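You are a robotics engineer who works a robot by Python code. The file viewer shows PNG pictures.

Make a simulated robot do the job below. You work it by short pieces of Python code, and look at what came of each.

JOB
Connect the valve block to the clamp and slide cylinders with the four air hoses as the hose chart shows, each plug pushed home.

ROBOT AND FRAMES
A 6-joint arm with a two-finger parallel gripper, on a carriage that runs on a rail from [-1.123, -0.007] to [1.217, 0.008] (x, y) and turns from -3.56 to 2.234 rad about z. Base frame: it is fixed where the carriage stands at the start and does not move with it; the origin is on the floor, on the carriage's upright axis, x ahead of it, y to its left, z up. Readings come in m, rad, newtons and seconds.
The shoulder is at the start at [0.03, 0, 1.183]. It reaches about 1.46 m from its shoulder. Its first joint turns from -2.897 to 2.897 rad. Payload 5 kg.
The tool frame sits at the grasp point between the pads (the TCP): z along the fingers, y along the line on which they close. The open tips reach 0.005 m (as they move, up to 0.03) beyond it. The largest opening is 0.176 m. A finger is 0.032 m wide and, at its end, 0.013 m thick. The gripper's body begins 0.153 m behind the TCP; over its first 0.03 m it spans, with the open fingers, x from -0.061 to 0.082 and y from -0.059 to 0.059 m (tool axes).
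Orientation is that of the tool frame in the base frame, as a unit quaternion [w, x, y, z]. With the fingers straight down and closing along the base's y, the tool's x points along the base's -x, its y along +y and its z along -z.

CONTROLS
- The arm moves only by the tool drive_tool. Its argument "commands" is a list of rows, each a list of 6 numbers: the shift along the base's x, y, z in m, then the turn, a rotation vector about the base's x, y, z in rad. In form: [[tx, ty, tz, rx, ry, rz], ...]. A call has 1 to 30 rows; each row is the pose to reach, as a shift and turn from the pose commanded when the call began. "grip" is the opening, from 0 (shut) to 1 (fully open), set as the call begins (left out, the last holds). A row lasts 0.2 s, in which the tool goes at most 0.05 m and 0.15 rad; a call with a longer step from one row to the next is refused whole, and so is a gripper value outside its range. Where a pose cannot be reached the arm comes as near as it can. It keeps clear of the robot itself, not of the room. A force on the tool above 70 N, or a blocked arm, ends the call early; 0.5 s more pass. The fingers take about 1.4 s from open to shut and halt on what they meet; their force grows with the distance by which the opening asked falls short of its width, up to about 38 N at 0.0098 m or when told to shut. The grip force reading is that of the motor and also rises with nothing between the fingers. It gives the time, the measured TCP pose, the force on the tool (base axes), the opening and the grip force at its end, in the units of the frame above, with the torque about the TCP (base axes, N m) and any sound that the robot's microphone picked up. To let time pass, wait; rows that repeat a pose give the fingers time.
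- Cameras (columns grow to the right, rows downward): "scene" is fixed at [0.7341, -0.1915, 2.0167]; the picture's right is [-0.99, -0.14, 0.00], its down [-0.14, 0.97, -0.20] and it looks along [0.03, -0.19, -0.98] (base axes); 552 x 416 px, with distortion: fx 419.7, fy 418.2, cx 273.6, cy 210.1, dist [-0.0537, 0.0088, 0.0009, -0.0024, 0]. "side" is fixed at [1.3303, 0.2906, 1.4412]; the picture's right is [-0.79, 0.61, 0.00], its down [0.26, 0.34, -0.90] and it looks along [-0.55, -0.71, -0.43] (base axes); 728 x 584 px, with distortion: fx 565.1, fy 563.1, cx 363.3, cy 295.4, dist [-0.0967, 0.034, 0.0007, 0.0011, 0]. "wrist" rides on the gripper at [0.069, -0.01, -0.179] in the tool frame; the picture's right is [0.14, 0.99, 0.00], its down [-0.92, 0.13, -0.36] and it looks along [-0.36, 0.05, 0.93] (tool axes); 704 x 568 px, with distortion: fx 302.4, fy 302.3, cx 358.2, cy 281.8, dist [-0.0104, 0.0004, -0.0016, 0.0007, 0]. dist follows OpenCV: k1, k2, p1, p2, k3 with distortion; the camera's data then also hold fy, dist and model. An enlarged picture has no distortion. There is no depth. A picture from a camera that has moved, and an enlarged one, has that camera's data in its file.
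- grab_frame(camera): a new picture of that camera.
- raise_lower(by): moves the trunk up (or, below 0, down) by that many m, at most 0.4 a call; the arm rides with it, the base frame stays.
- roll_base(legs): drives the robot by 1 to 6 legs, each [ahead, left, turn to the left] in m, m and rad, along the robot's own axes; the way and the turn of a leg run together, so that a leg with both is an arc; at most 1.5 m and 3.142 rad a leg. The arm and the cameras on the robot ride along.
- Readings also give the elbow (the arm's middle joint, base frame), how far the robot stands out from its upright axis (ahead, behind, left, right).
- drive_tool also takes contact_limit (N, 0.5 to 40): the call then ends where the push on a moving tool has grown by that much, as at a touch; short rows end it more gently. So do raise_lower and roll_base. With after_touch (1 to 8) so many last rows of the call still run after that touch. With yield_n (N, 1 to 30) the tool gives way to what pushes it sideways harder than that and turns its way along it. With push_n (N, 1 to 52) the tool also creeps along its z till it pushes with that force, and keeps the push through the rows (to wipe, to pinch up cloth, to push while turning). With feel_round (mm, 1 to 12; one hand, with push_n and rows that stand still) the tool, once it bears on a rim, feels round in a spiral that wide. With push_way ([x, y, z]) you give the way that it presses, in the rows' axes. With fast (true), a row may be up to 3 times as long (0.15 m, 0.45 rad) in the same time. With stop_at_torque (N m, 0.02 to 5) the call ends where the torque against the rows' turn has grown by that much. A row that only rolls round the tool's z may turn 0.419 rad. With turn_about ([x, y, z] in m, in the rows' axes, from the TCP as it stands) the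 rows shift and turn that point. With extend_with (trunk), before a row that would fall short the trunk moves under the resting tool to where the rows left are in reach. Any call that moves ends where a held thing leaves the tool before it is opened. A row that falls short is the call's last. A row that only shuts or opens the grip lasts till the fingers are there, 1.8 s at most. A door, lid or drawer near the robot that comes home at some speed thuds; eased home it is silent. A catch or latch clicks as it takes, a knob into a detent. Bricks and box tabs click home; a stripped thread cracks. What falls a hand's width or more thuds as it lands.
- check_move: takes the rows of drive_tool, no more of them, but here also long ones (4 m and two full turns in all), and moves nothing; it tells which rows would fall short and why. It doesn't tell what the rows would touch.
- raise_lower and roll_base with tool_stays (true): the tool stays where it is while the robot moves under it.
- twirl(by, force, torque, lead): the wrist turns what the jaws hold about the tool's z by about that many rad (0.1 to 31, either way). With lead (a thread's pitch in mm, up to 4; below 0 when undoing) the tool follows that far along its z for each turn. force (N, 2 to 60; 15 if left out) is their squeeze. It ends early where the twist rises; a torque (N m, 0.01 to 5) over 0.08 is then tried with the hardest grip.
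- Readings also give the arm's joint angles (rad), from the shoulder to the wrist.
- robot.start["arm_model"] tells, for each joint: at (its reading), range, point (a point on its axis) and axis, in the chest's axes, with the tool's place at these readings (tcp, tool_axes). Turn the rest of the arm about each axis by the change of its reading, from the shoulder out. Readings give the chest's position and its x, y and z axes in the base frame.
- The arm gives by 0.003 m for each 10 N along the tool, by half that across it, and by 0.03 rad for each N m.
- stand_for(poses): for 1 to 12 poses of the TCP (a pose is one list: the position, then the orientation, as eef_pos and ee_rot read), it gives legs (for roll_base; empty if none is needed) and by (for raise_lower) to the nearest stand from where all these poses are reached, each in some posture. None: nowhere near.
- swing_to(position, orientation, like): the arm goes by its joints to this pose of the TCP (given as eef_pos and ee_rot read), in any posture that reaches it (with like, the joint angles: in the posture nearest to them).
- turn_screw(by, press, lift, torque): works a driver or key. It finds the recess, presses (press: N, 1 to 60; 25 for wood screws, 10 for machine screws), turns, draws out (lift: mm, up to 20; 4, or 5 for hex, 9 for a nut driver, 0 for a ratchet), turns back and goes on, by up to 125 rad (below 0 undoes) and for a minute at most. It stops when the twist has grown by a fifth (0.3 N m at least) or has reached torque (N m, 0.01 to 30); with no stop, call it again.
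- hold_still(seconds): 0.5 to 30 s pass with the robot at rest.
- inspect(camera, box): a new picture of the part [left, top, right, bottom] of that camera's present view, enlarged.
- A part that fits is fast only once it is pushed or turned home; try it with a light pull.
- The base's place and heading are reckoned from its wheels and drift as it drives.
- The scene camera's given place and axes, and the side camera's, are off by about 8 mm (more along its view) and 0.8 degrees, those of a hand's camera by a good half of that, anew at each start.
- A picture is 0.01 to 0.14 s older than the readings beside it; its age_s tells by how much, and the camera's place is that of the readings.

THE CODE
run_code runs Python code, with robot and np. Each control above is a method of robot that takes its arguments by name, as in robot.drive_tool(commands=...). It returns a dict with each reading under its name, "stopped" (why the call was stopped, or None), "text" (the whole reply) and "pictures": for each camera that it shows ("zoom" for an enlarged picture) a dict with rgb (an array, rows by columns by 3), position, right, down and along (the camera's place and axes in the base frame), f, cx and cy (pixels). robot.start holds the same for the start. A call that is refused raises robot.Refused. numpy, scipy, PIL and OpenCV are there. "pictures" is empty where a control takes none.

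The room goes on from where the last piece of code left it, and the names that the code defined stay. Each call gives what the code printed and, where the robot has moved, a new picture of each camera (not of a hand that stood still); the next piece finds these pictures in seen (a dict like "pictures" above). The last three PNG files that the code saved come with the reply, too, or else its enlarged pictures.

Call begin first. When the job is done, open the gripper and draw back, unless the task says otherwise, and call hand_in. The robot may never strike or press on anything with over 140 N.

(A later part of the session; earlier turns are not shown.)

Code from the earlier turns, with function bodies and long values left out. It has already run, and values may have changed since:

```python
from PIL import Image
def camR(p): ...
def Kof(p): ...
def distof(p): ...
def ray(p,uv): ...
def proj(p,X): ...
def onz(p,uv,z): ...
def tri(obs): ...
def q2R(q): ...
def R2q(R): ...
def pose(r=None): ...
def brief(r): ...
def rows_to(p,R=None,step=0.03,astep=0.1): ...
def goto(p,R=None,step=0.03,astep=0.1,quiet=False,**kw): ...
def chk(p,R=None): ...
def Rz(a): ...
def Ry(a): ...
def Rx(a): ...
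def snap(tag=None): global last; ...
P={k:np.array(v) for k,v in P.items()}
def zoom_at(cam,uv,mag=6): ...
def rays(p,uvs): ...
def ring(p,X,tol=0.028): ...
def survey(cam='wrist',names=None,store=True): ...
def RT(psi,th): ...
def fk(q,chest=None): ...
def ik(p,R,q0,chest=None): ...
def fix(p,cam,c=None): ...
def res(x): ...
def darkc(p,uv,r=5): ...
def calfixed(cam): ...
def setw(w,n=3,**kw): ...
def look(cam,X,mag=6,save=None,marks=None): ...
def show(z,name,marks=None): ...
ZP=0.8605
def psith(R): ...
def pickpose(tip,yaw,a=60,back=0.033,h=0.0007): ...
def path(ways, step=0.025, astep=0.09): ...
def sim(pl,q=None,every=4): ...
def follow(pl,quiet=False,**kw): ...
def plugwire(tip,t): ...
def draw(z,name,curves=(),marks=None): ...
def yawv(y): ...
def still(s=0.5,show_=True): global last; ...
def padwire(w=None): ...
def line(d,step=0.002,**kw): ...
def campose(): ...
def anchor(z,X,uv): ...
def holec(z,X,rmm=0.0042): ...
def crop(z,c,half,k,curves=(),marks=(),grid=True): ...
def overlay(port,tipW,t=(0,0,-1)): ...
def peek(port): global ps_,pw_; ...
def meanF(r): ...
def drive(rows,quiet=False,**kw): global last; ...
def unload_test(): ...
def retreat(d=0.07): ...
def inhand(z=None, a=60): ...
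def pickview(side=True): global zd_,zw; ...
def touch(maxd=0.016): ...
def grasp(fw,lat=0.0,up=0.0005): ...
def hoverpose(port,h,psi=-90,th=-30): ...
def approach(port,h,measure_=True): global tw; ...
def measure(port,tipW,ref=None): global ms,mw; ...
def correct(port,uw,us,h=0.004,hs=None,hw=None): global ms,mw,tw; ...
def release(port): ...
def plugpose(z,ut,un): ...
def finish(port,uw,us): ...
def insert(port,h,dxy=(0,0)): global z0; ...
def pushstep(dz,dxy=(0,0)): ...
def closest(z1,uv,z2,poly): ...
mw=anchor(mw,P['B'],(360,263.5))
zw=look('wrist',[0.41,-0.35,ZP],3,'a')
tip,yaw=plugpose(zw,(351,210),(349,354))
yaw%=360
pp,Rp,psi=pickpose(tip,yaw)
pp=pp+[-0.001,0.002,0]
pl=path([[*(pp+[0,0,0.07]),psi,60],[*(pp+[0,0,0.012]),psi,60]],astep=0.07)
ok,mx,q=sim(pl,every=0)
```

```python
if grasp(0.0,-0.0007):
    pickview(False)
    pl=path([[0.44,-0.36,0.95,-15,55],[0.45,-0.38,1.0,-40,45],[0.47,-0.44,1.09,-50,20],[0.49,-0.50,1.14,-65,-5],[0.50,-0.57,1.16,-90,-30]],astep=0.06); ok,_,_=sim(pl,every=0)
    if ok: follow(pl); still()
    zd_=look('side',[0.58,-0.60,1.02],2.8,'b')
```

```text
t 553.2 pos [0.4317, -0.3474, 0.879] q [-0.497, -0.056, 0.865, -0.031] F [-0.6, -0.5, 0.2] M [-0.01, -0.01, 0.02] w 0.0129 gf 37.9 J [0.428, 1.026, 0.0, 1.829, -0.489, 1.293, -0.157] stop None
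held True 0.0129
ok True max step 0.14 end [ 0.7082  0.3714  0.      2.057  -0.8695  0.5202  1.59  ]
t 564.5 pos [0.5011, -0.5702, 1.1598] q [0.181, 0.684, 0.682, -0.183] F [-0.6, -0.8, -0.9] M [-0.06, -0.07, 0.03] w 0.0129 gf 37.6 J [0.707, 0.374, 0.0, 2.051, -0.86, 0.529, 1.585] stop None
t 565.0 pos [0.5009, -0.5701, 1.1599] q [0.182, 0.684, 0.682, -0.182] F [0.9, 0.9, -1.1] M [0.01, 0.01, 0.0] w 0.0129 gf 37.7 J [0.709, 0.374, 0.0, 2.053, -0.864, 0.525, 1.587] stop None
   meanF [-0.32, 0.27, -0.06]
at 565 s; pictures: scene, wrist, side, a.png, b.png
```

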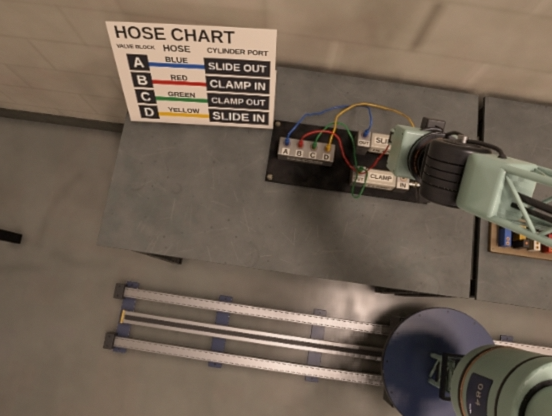

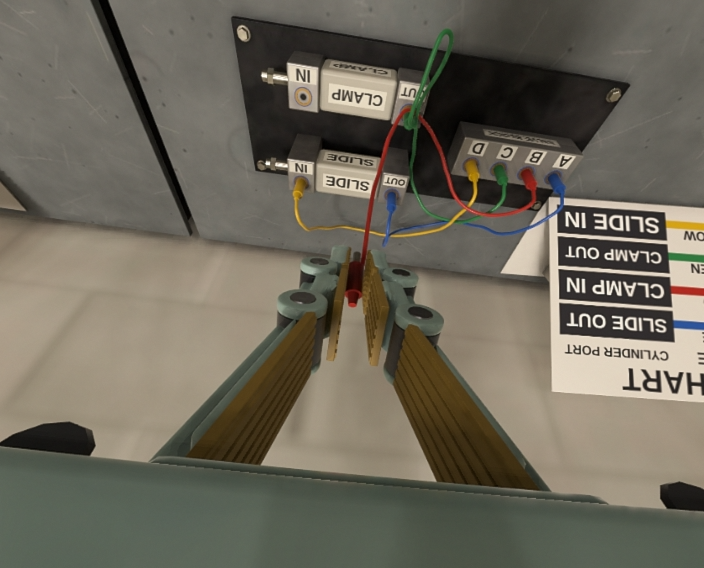

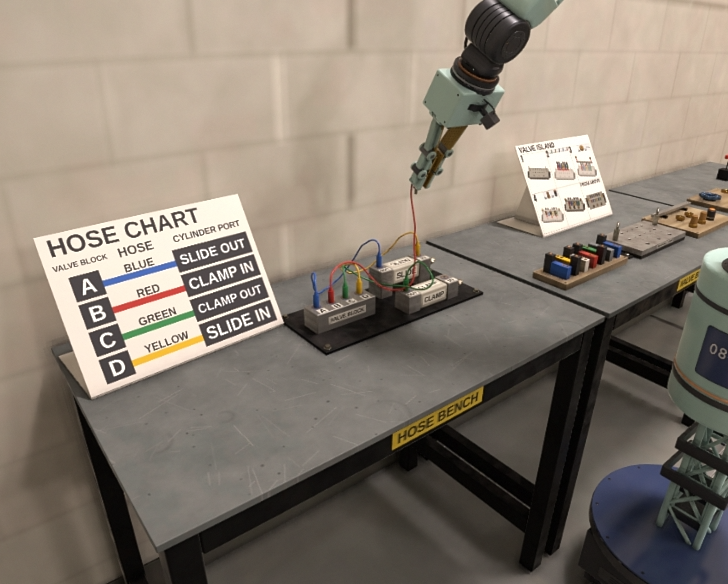

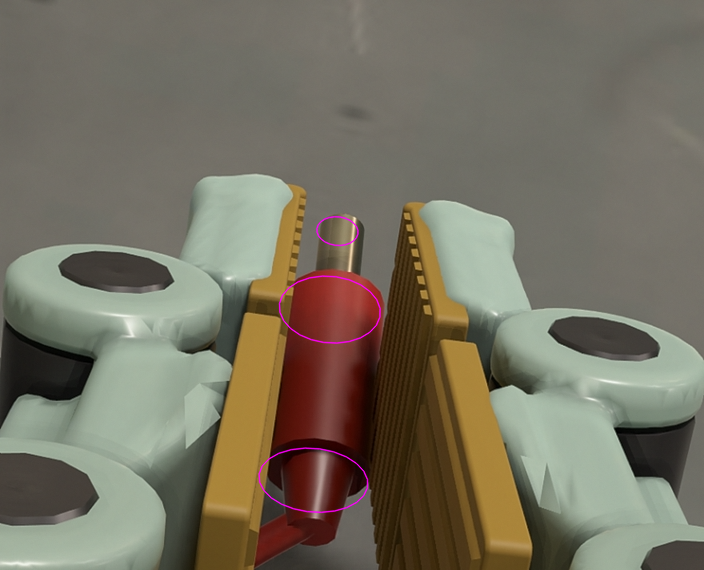

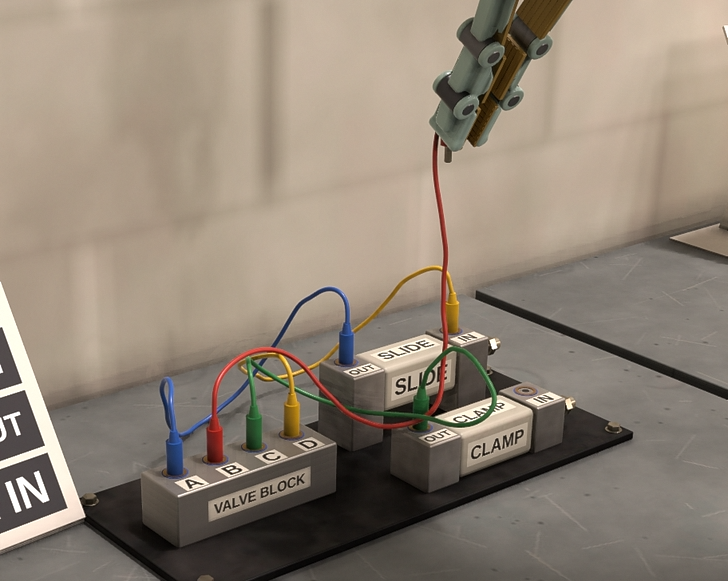

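```python
pl=path([[0.43,-0.575,1.09,-90,-30],[0.385,-0.575,1.02,-90,-30]],step=0.012); ok,_,_=sim(pl,every=0)
if ok: follow(pl,contact_limit=3); still()
zd_=look('side',[0.52,-0.59,0.96],3.5,'b'); zw=look('wrist',[0.47,-0.58,0.91],1.8,'a')
```

```text
ok True max step 0.08 end [ 0.854   0.4886  0.      2.3197 -1.7891  0.3432  2.4487]
t 572.8 pos [0.3843, -0.5751, 1.0215] q [0.181, 0.683, 0.682, -0.187] F [-0.4, -0.2, -0.4] M [0.01, -0.04, 0.01] w 0.0129 gf 37.8 J [0.85, 0.487, 0.0, 2.318, -1.758, 0.351, 2.419] stop None
t 573.3 pos [0.3846, -0.575, 1.0215] q [0.18, 0.683, 0.683, -0.186] F [-0.1, -0.2, 0.3] M [-0.01, -0.02, 0.01] w 0.0129 gf 37.3 J [0.85, 0.487, 0.0, 2.318, -1.752, 0.351, 2.416] stop None
   meanF [-0.23, -0.01, -0.3]
at 573 s; pictures: scene, wrist, side, b.png, a.png
```

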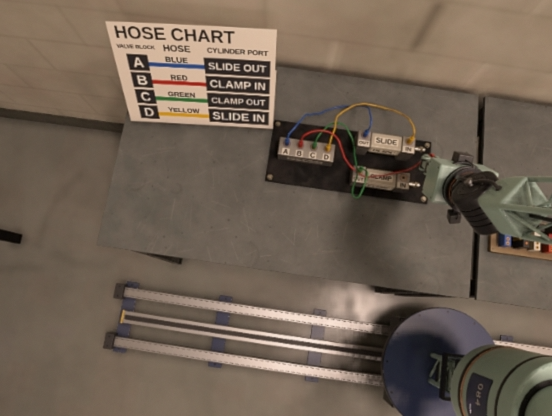

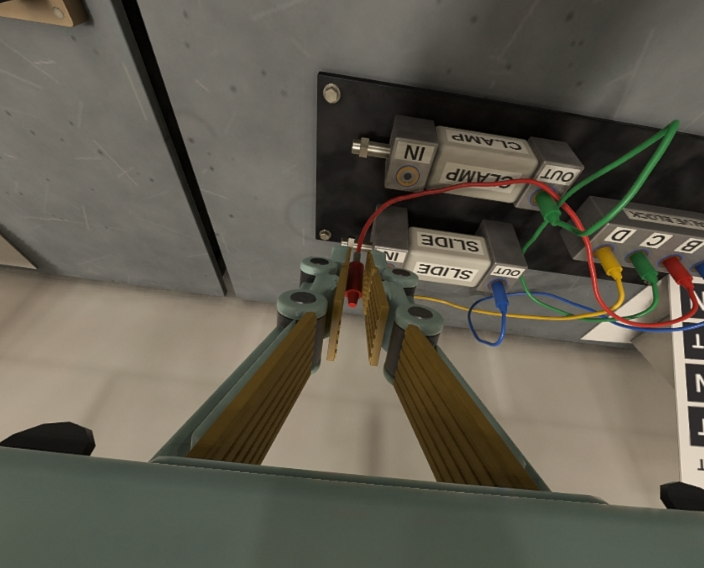

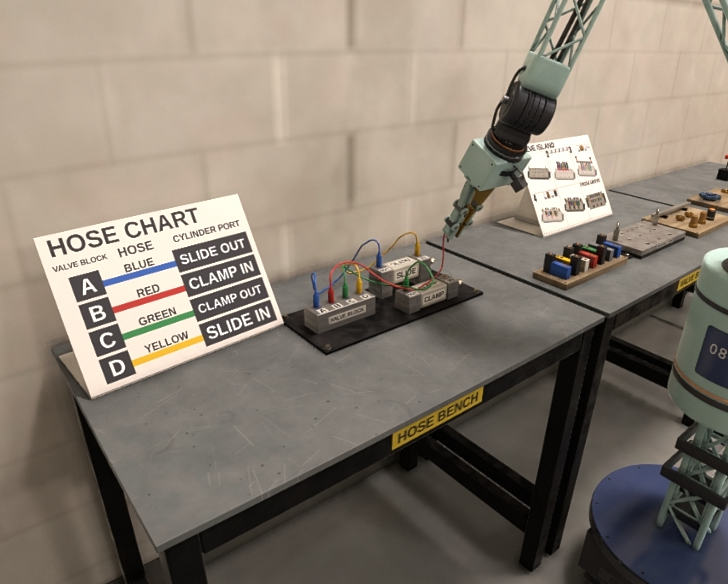

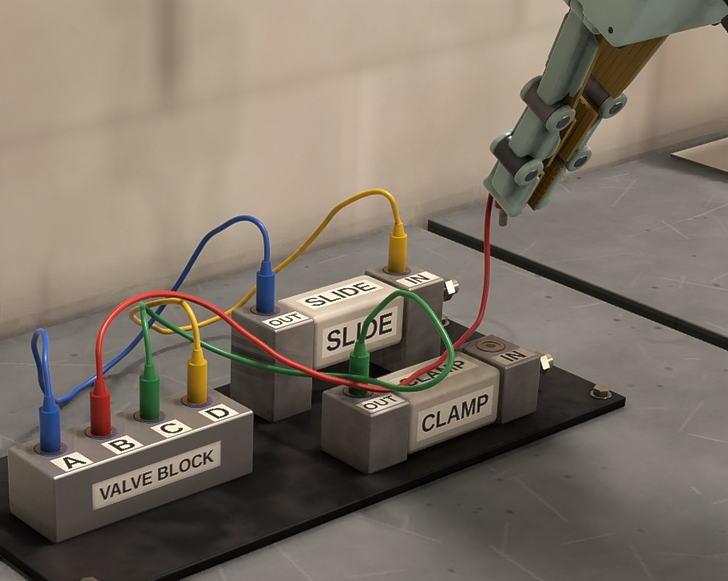

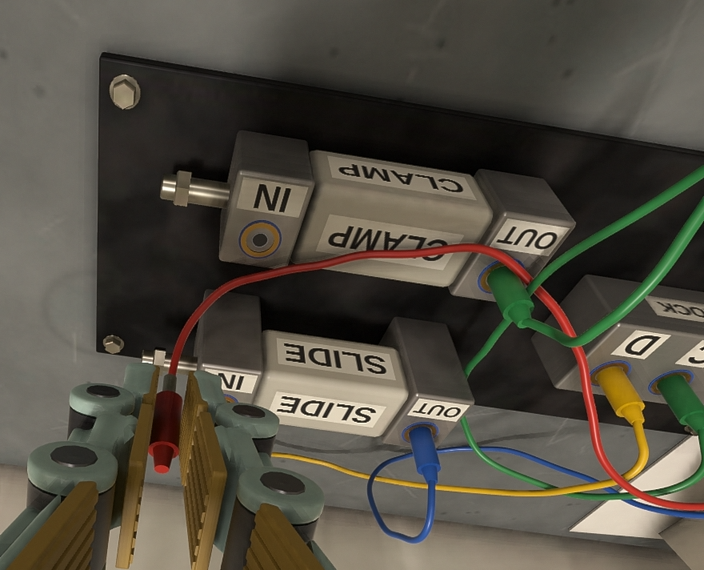

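```python
ph=hoverpose('CI',0.018)
pl=path([[0.40,-0.575,0.995,-90,-30],[0.41,ph[1]-0.028,ph[2]+0.002,-90,-30],[*ph,-90,-30]],step=0.006); ok,_,_=sim(pl,every=0)
if ok: follow(pl,contact_limit=3); still()
zd_=look('side',[0.46,-0.58,0.93],6,'c')
approach('CI',0.014)
```

```text
ok True max step 0.04 end [ 0.7679  0.5823  0.      2.3345 -1.9549  0.3984  2.7153]
t 577.2 pos [0.4214, -0.5445, 0.9669] q [0.183, 0.685, 0.681, -0.185] F [0.3, 0.8, 0.3] M [-0.03, 0.0, -0.04] w 0.0129 gf 37.6 J [0.766, 0.581, 0.0, 2.332, -1.943, 0.4, 2.707] stop None
t 577.7 pos [0.4212, -0.5447, 0.9668] q [0.183, 0.684, 0.682, -0.183] F [0.6, -0.2, 0.3] M [-0.04, 0.0, 0.01] w 0.0129 gf 37.5 J [0.768, 0.581, 0.0, 2.332, -1.941, 0.398, 2.704] stop None
   meanF [0.01, -0.1, 0.15]
t 578.8 pos [0.4208, -0.5432, 0.9626] q [0.183, 0.684, 0.682, -0.183] F [0.1, 0.2, 0.8] M [0.0, -0.04, -0.02] w 0.0129 gf 37.3 J [0.766, 0.59, 0.0, 2.335, -1.965, 0.401, 2.731] stop None
   meanF [-0.13, -0.46, 0.1]
hole px off [-6.1304 -0.5092]
[ 0.0004 -0.0008  0.013 ]
at 579 s; pictures: scene, wrist, side, c.png, a.png, b.png
```

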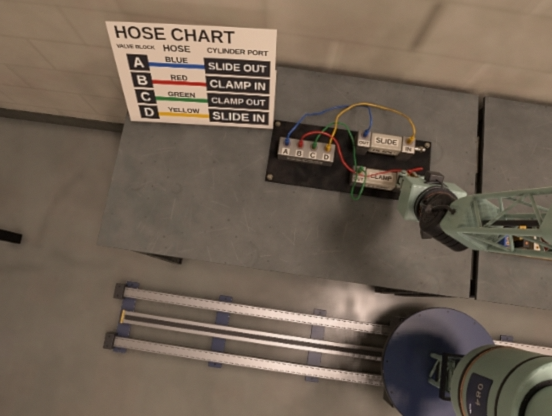

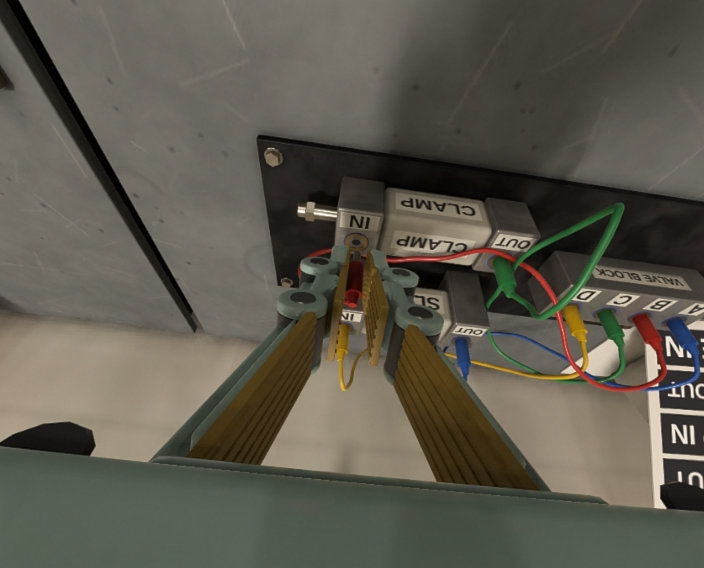

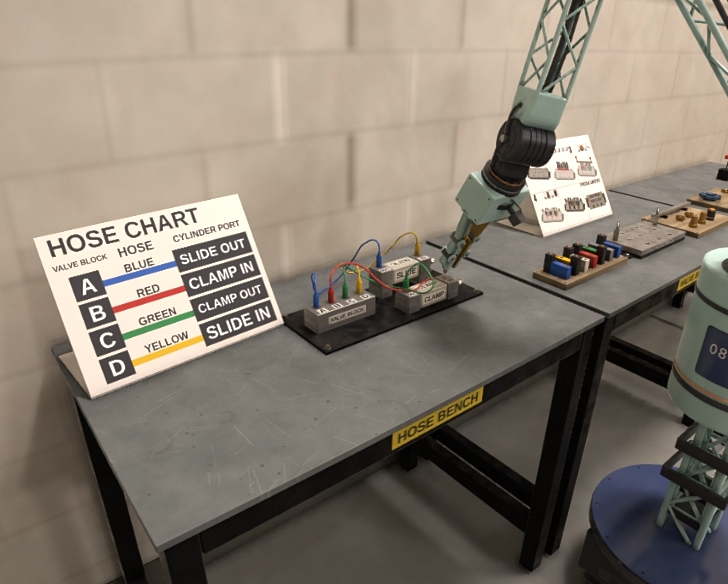

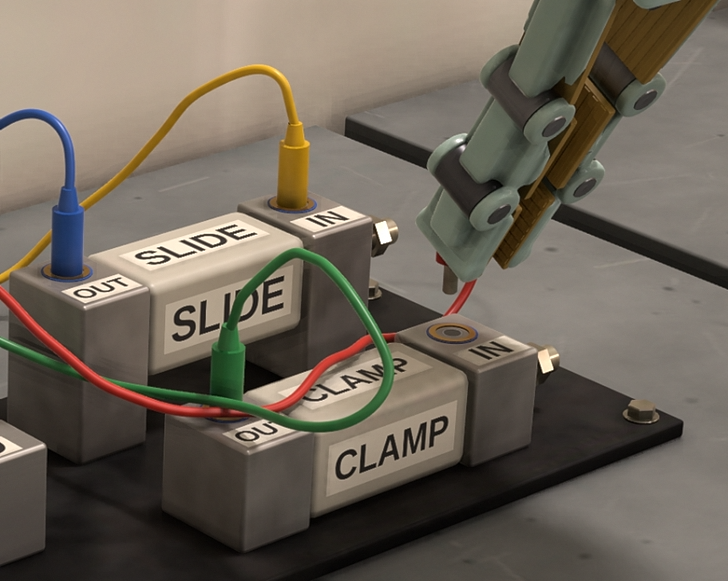

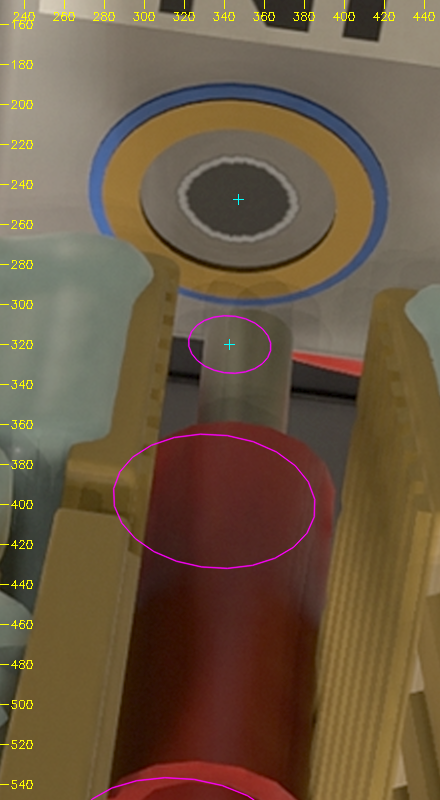

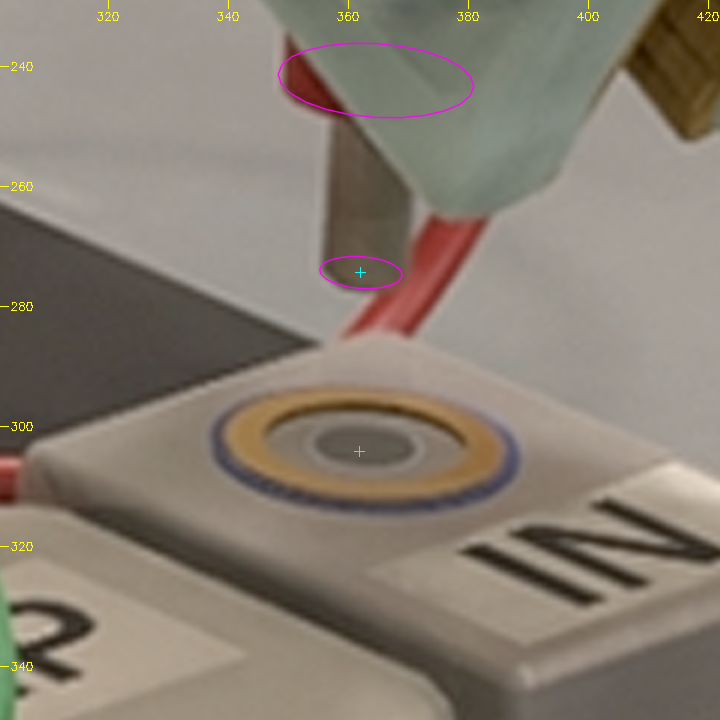

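```python
correct('CI',(352,316),(362.8,275.2),0.0045,hs=(362.7,303.4))
```

```text
off [0.0016 0.0003 0.013 ] [0.0, 0.0]
hole px off [-20.8144  -5.9024]
at 580 s; pictures: scene, wrist, side, a.png, b.png
```

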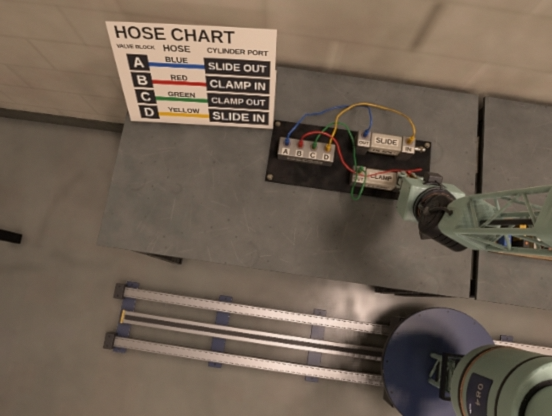

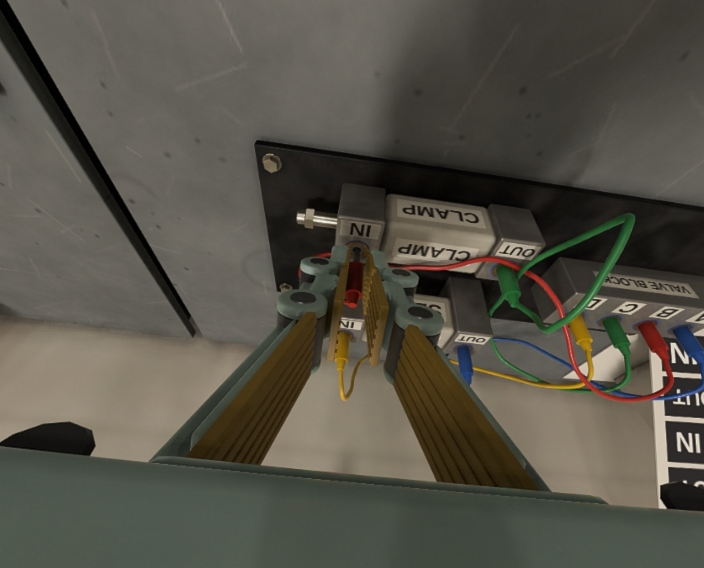

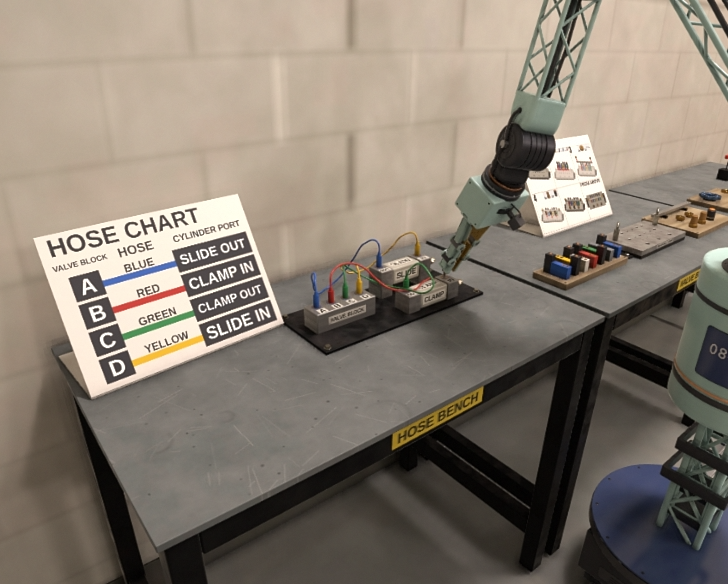

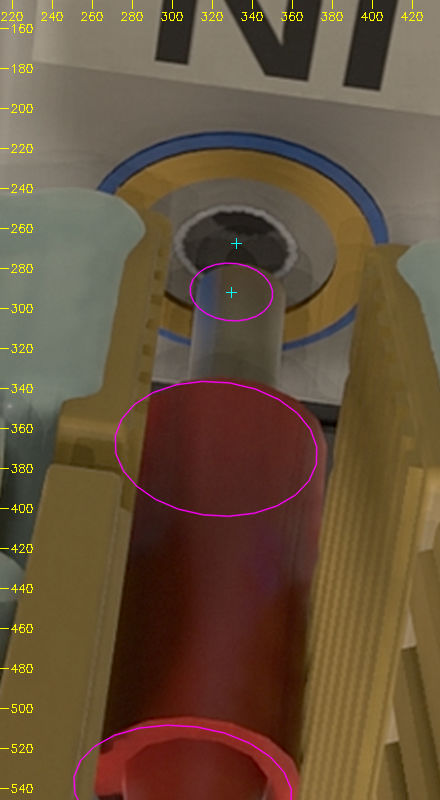

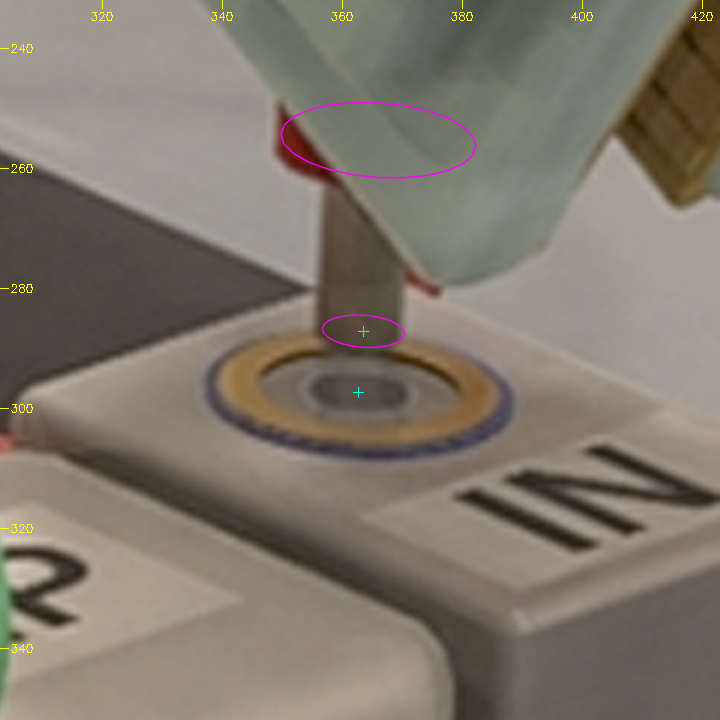

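```python
mw=anchor(mw,P['CI'],(331.7,269))
okCI=finish('CI',(334.5,292),(362.8,288.3))
```

```text
off [0.0006 0.0002 0.0043] [0.0001, 0.0001]
first depth 4.7 [0.44 0.38 3.24]
   z 0.9422 F [ 0.58 -0.27  2.99] w 0.0129
   z 0.9406 F [ 0.18 -0.59  4.7 ] w 0.0129
   z 0.9405 F [ 0.57 -0.86  7.61] w 0.0129
   z 0.9384 F [-0.79  1.48  9.61] w 0.0129
   z 0.9376 F [0.89 1.48 9.67] w 0.0129
  >> ['heard: snap']
   z 0.9353 F [-0.38  1.75  7.49] w 0.0129
   z 0.9348 F [ 0.72  1.66 10.65] w 0.0129
   z 0.9336 F [-0.26  2.76 13.06] w 0.0129
   z 0.9334 F [ 0.83  1.18 18.09] w 0.0129
snap True depth 15.1
at 593 s; pictures: scene, wrist, side, a.png, b.png
```

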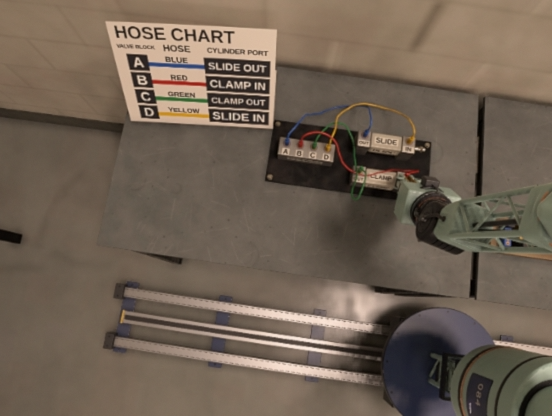

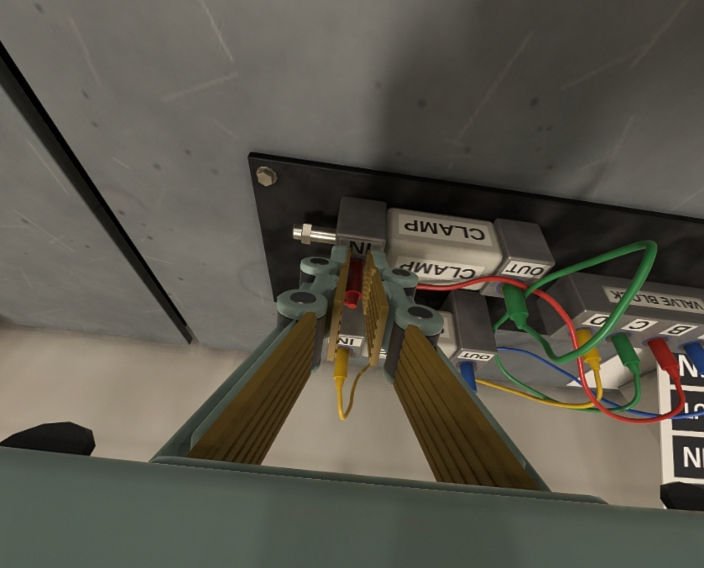

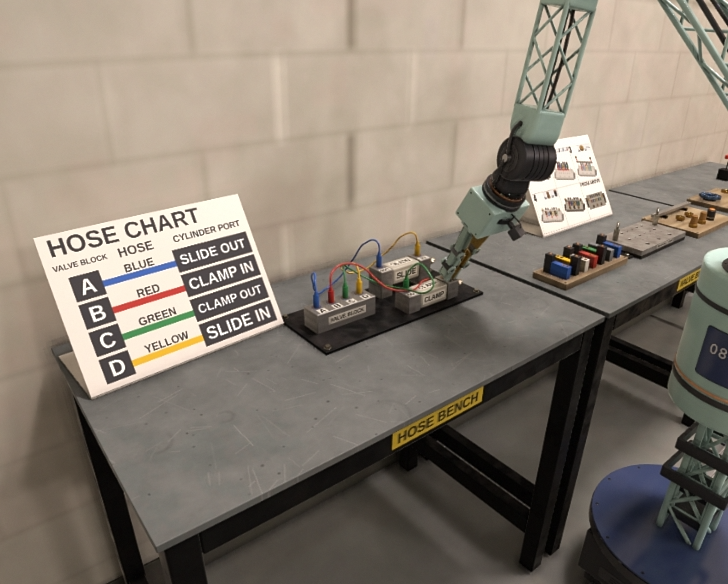

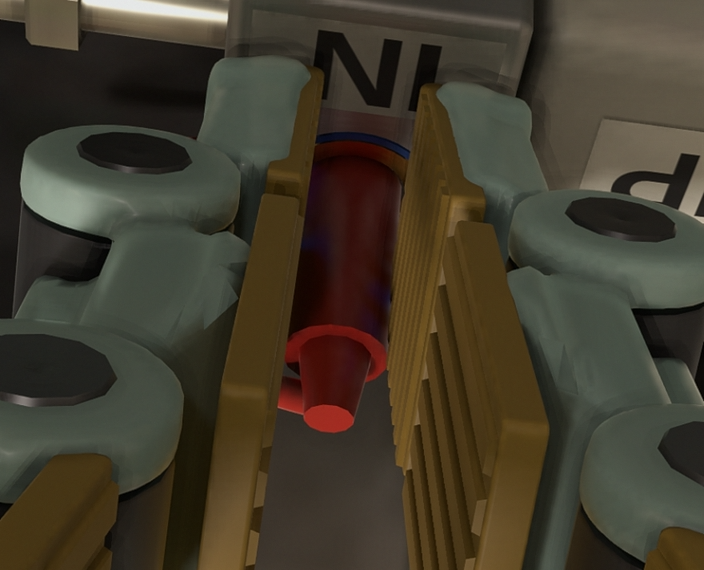

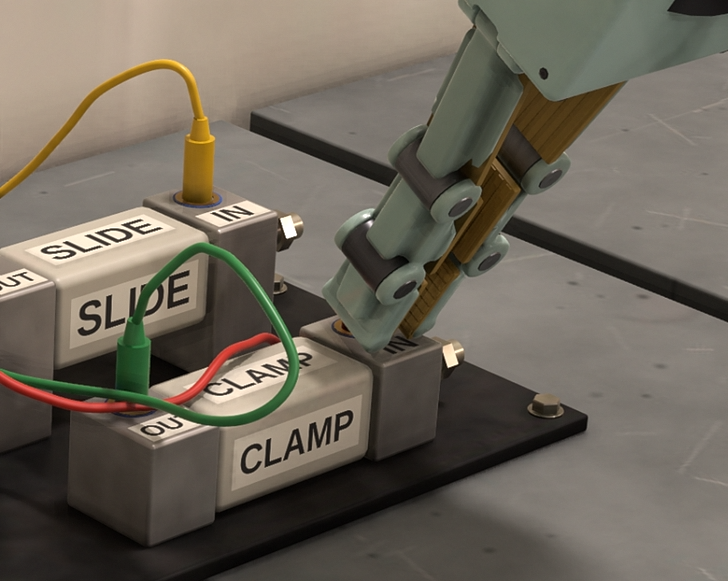

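```python
release('CI')
wa=look('wrist',[0.41,-0.58,0.915],3.5,'a'); zc=look('scene',[0.45,-0.59,0.92],6,'c')
```

```text
z 0.9336 F [ 1.79 -0.66  8.25] w 0.0129
   z 0.9338 F [ 2.69 -0.39 -0.21] w 0.0129
   z 0.9332 F [ 3.56  0.52 -3.46] w 0.0129
pull [ 3.56  0.52 -3.46]
   z 0.9346 F [ 1.11  0.98 -1.  ] w 0.0129
t 601.0 pos [0.4189, -0.4973, 1.0134] q [0.187, 0.684, 0.682, -0.182] F [-0.9, 0.0, 0.1] M [-0.02, 0.03, 0.0] w 0.0222 gf 0.0 J [0.707, 0.48, 0.0, 2.391, -1.796, 0.4, 2.609] stop None
t 601.5 pos [0.4188, -0.4974, 1.0132] q [0.186, 0.684, 0.681, -0.182] F [0.6, 0.4, -0.8] M [-0.01, 0.01, -0.04] w 0.0222 gf 0.0 J [0.707, 0.48, 0.0, 2.389, -1.794, 0.4, 2.608] stop None
   meanF [-0.15, -0.12, 0.2]
at 601 s; pictures: scene, wrist, side, b.png, a.png, c.png
```

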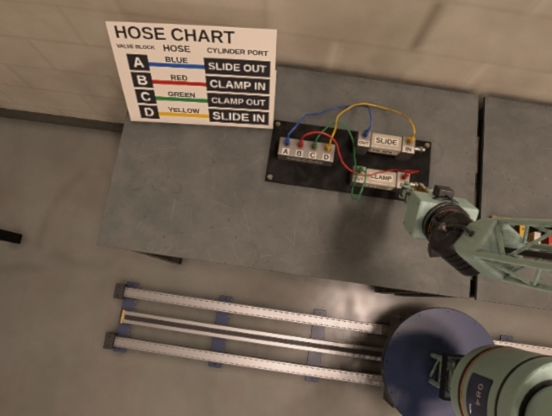

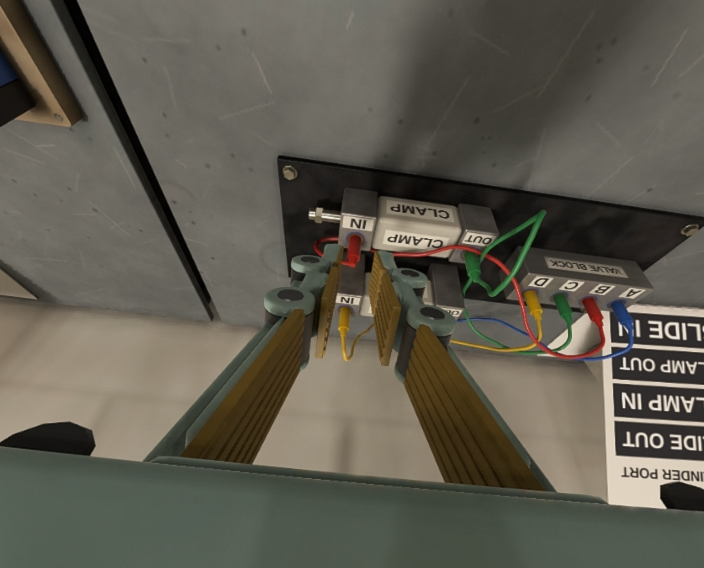

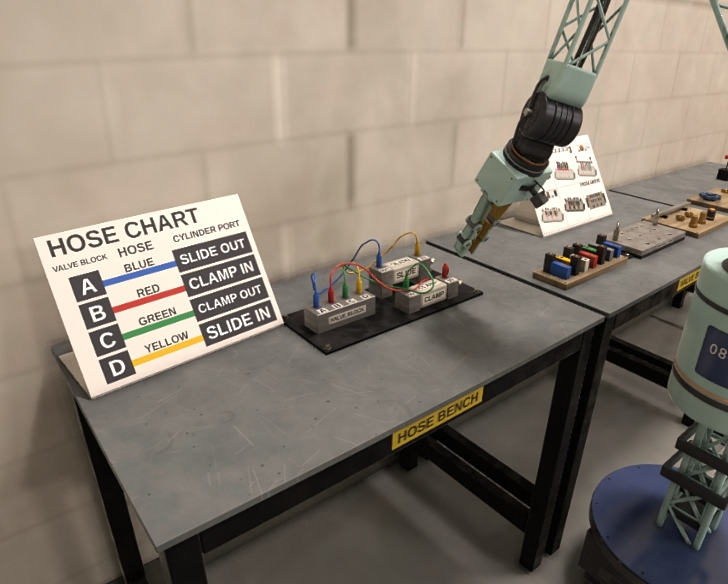

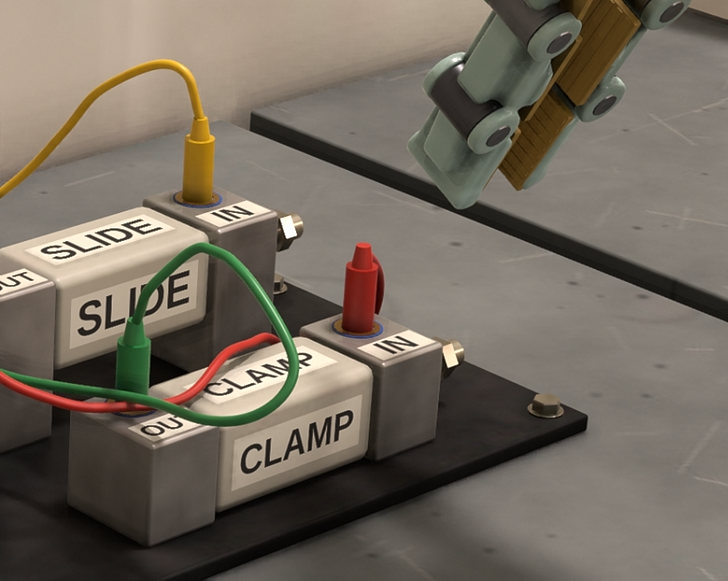

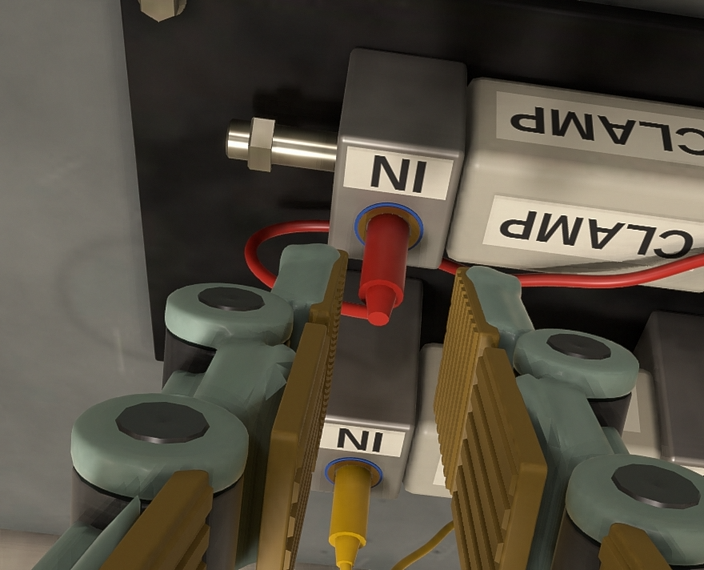

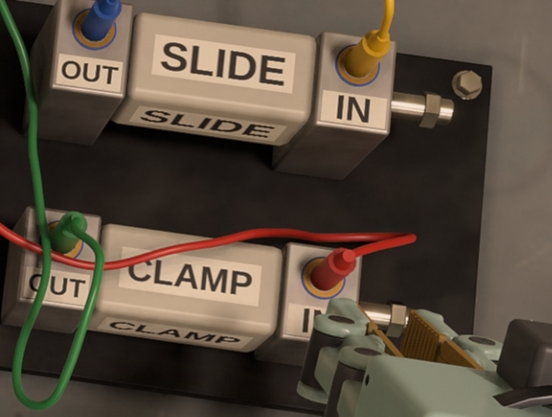

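```python
setw(0.08,3)
wa=look('wrist',[0.41,-0.58,0.915],4,'a')
pl=path([[0.40,-0.52,1.06,-60,-5],[0.385,-0.575,1.02,-10,0]]); ok,_,_=sim(pl,every=0)
if ok: follow(pl); still()
wb=look('wrist',[0.41,-0.58,0.915],3.5,'b'); sb=look('side',[0.42,-0.58,0.92],6,'c')
```

```text
t 602.6 pos [0.4188, -0.4974, 1.0132] q [0.187, 0.684, 0.682, -0.182] F [-0.5, 0.4, -0.2] M [0.0, 0.01, 0.0] w 0.0798 gf 0.1 J [0.707, 0.48, 0.0, 2.389, -1.794, 0.4, 2.608] stop None
ok True max step 0.55 end [ 1.0172  0.5451  0.      2.0042  0.0002  0.5924 -0.8428]
t 607.0 pos [0.3854, -0.5745, 1.0192] q [-0.002, 0.085, 0.996, 0.0] F [0.2, 0.5, -0.3] M [-0.01, 0.04, 0.02] w 0.0798 gf 0.1 J [1.014, 0.546, 0.0, 2.002, -0.009, 0.595, -0.836] stop None
t 607.5 pos [0.3852, -0.5747, 1.019] q [-0.003, 0.087, 0.996, -0.001] F [0.5, -0.5, 0.1] M [0.0, 0.03, -0.01] w 0.0798 gf 0.0 J [1.014, 0.546, 0.0, 2.004, -0.01, 0.592, -0.831] stop None
   meanF [-0.08, -0.03, -0.21]
at 608 s; pictures: scene, wrist, side, a.png, b.png, c.png
```

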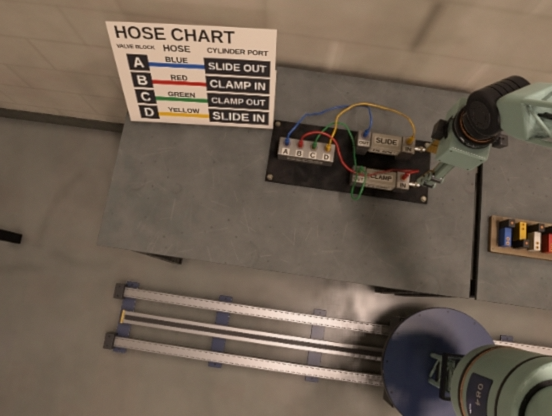

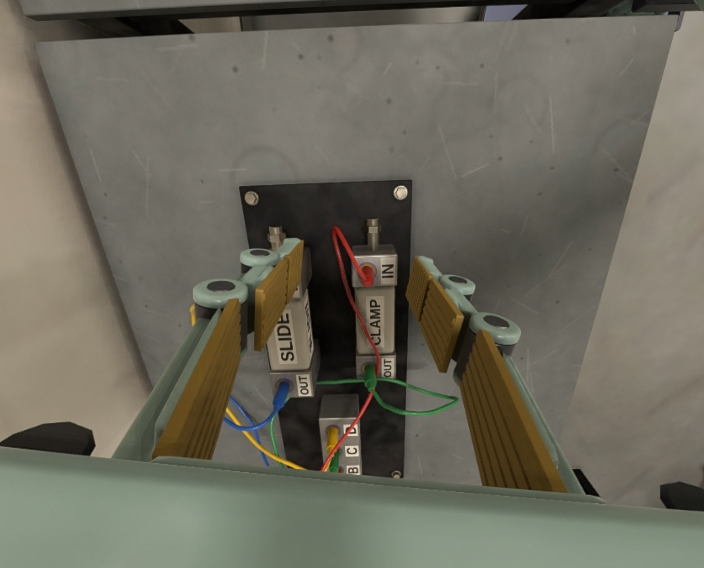

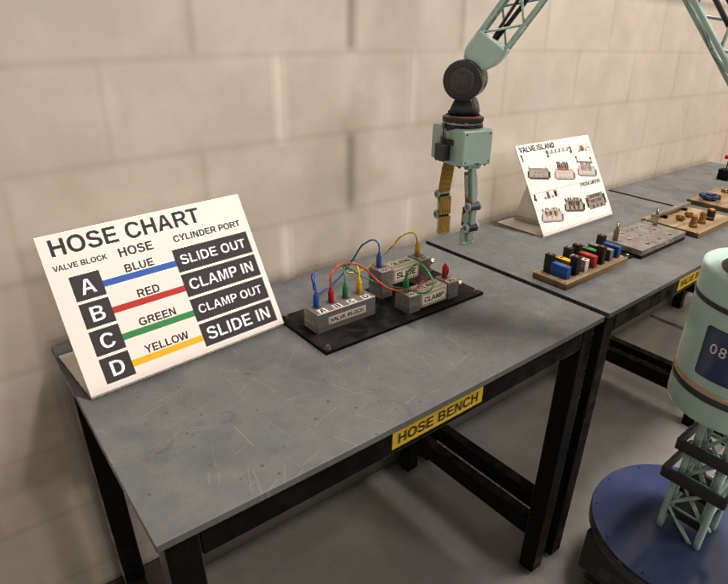

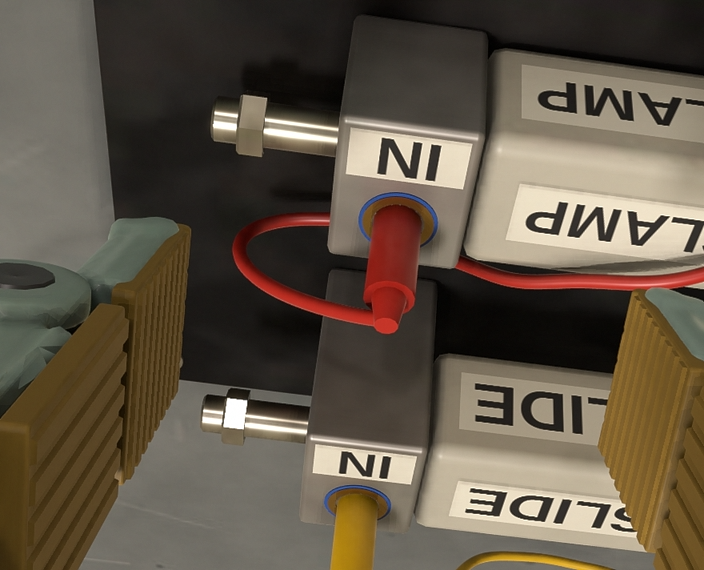

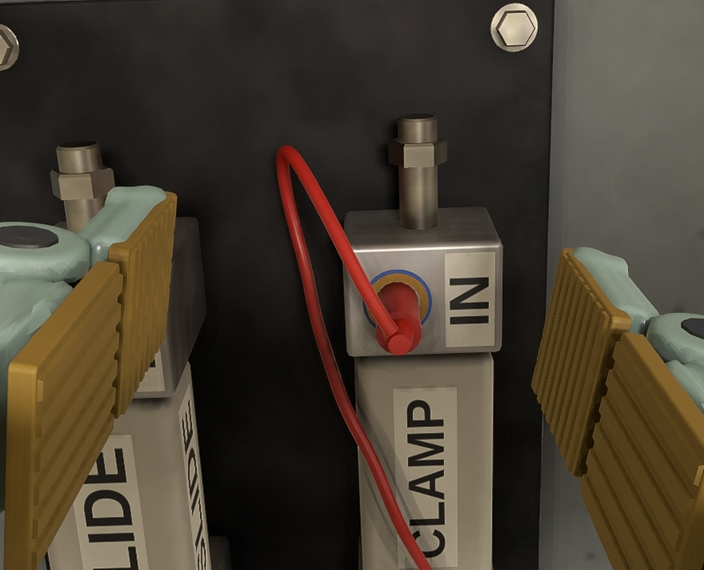

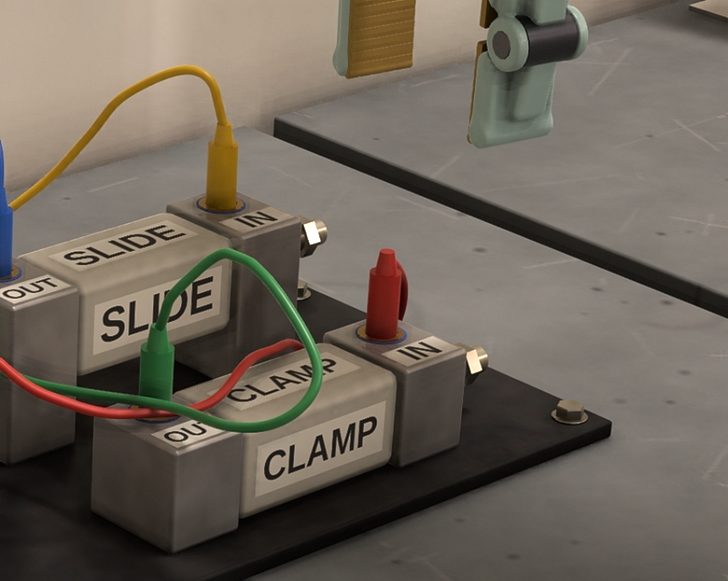

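```python
print(pose())
pl = path([[0.42,-0.50,1.12,0,0],[0.75,-0.23,1.17,0,0]])
print(sim(pl))
```

```text
(array([ 0.3852, -0.5747,  1.019 ]), array([[-0.9848,  0.1734, -0.0062],
       [ 0.1734,  0.9849, -0.0015],
       [ 0.0058, -0.0025, -1.    ]]))
   0 [ 0.391  -0.5623  1.0358] [ 0.9977  0.519   0.      2.0096 -0.0061  0.6161 -0.8475] 0.03 
   4 [ 0.4142 -0.5124  1.1032] [ 0.9265  0.4094  0.      2.0235 -0.001   0.7094 -0.8967] 0.03 
   8 [ 0.475  -0.455   1.1283] [ 0.7959  0.3772  0.      2.0101  0.0001  0.7542 -0.7959] 0.04 
   12 [ 0.5483 -0.395   1.1394] [ 0.6504  0.3844  0.      1.9666  0.0001  0.7907 -0.6505] 0.04 
   16 [ 0.6217 -0.335   1.1506] [ 0.5144  0.4087  0.      1.8934  0.0001  0.8395 -0.5145] 0.03 
   20 [ 0.695  -0.275   1.1617] [ 0.3914  0.4494  0.      1.7914  0.0001  0.9007 -0.3914] 0.03 
   23 [ 0.75 -0.23  1.17] [ 0.3085  0.4903  0.      1.696   0.0001  0.9553 -0.3085] 0.03 
ok True max step 0.04 end [ 0.3085  0.4903  0.      1.696   0.0001  0.9553 -0.3085]
(np.True_, np.float64(0.03738757658015912), array([ 0.3085,  0.4903,  0.    ,  1.696 ,  0.0001,  0.9553, -0.3085]))
at 608 s; pictures: none, as the robot has not moved
```

```python
r=follow(pl)
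print(pose())
look('side',np.array([0.48,-0.61,0.92]),4,'a')
look('side',np.array([0.70,-0.61,0.92]),4,'b')
look('scene',np.array([0.56,-0.57,0.92]),2.5,'c')
```

```text
t 612.8 pos [0.7495, -0.231, 1.1707] q [-0.002, 0.002, 1.0, -0.003] F [-0.3, 0.2, 0.7] M [0.03, -0.02, 0.04] w 0.0798 gf 0.1 J [0.307, 0.49, 0.0, 1.693, -0.009, 0.962, -0.297] stop None
(array([ 0.7495, -0.231 ,  1.1707]), array([[-1.   ,  0.004, -0.004],
       [ 0.004,  1.   , -0.006],
       [ 0.004, -0.006, -1.   ]]))
at 613 s; pictures: scene, wrist, side, a.png, b.png, c.png
```

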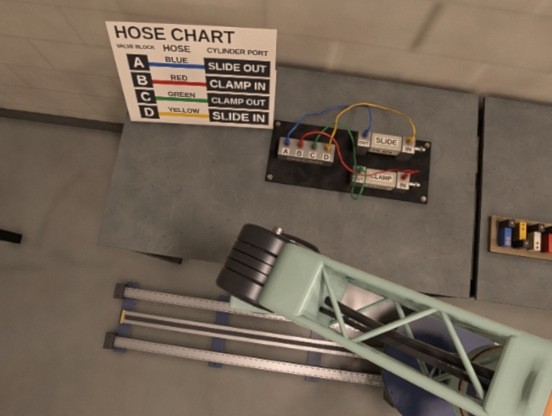

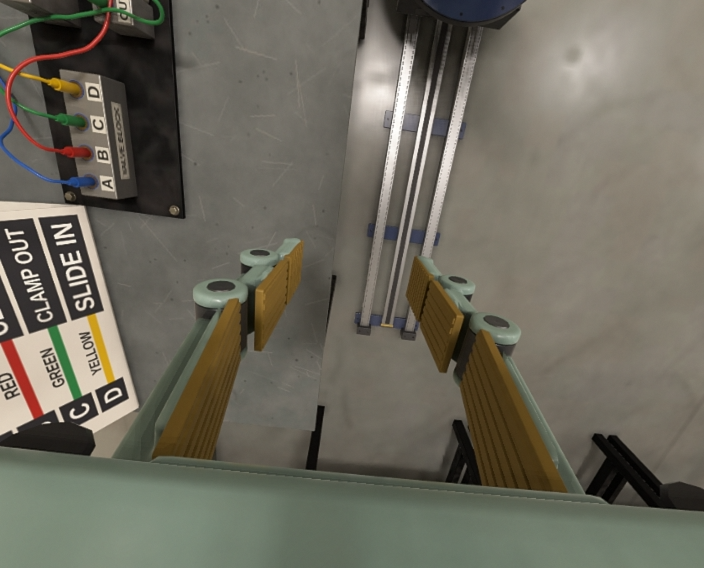

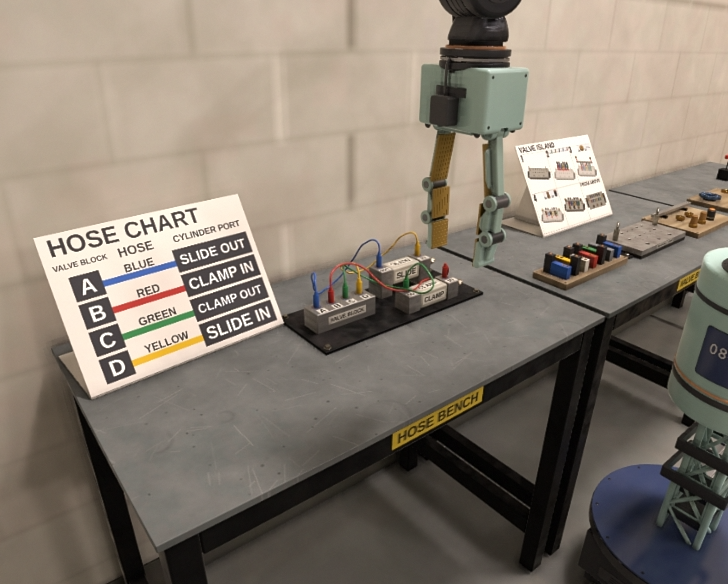

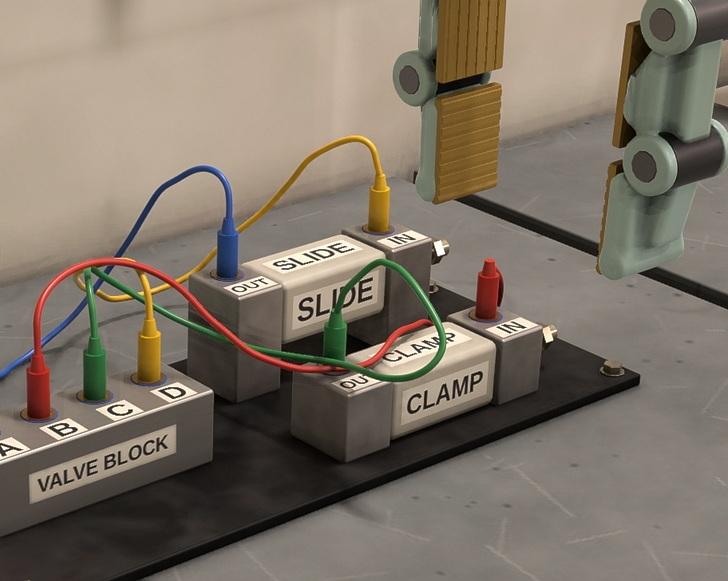

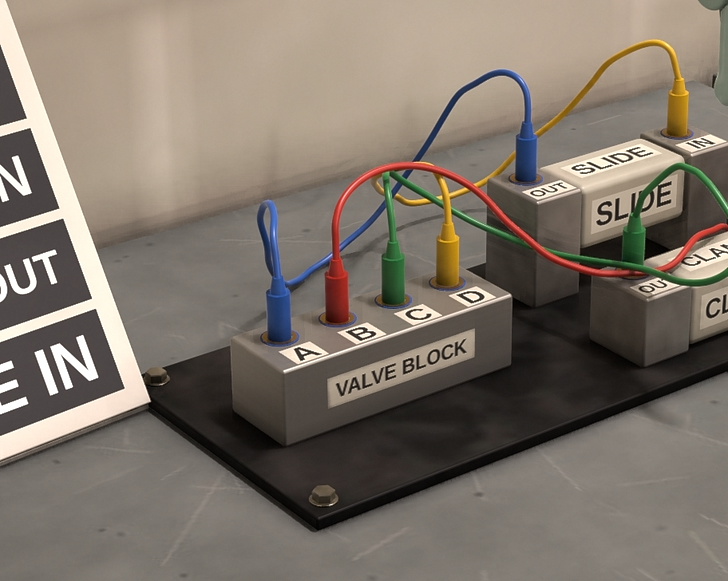

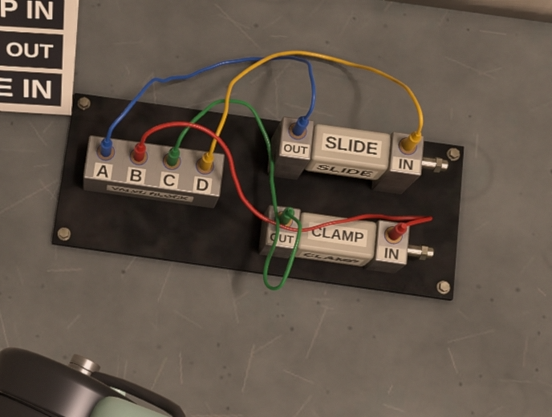

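```python
print(RT(90,0)); print(RT(0,20))
look('scene',np.array([0.42,-0.575,0.92]),6,'a')
look('side',np.array([0.44,-0.575,0.92]),6,'b')
```

```text
[[-0. -1.  0.]
 [-1.  0.  0.]
 [ 0.  0. -1.]]
[[-0.9397  0.     -0.342 ]
 [ 0.      1.      0.    ]
 [ 0.342   0.     -0.9397]]
at 613 s; pictures: a.png, b.png
```

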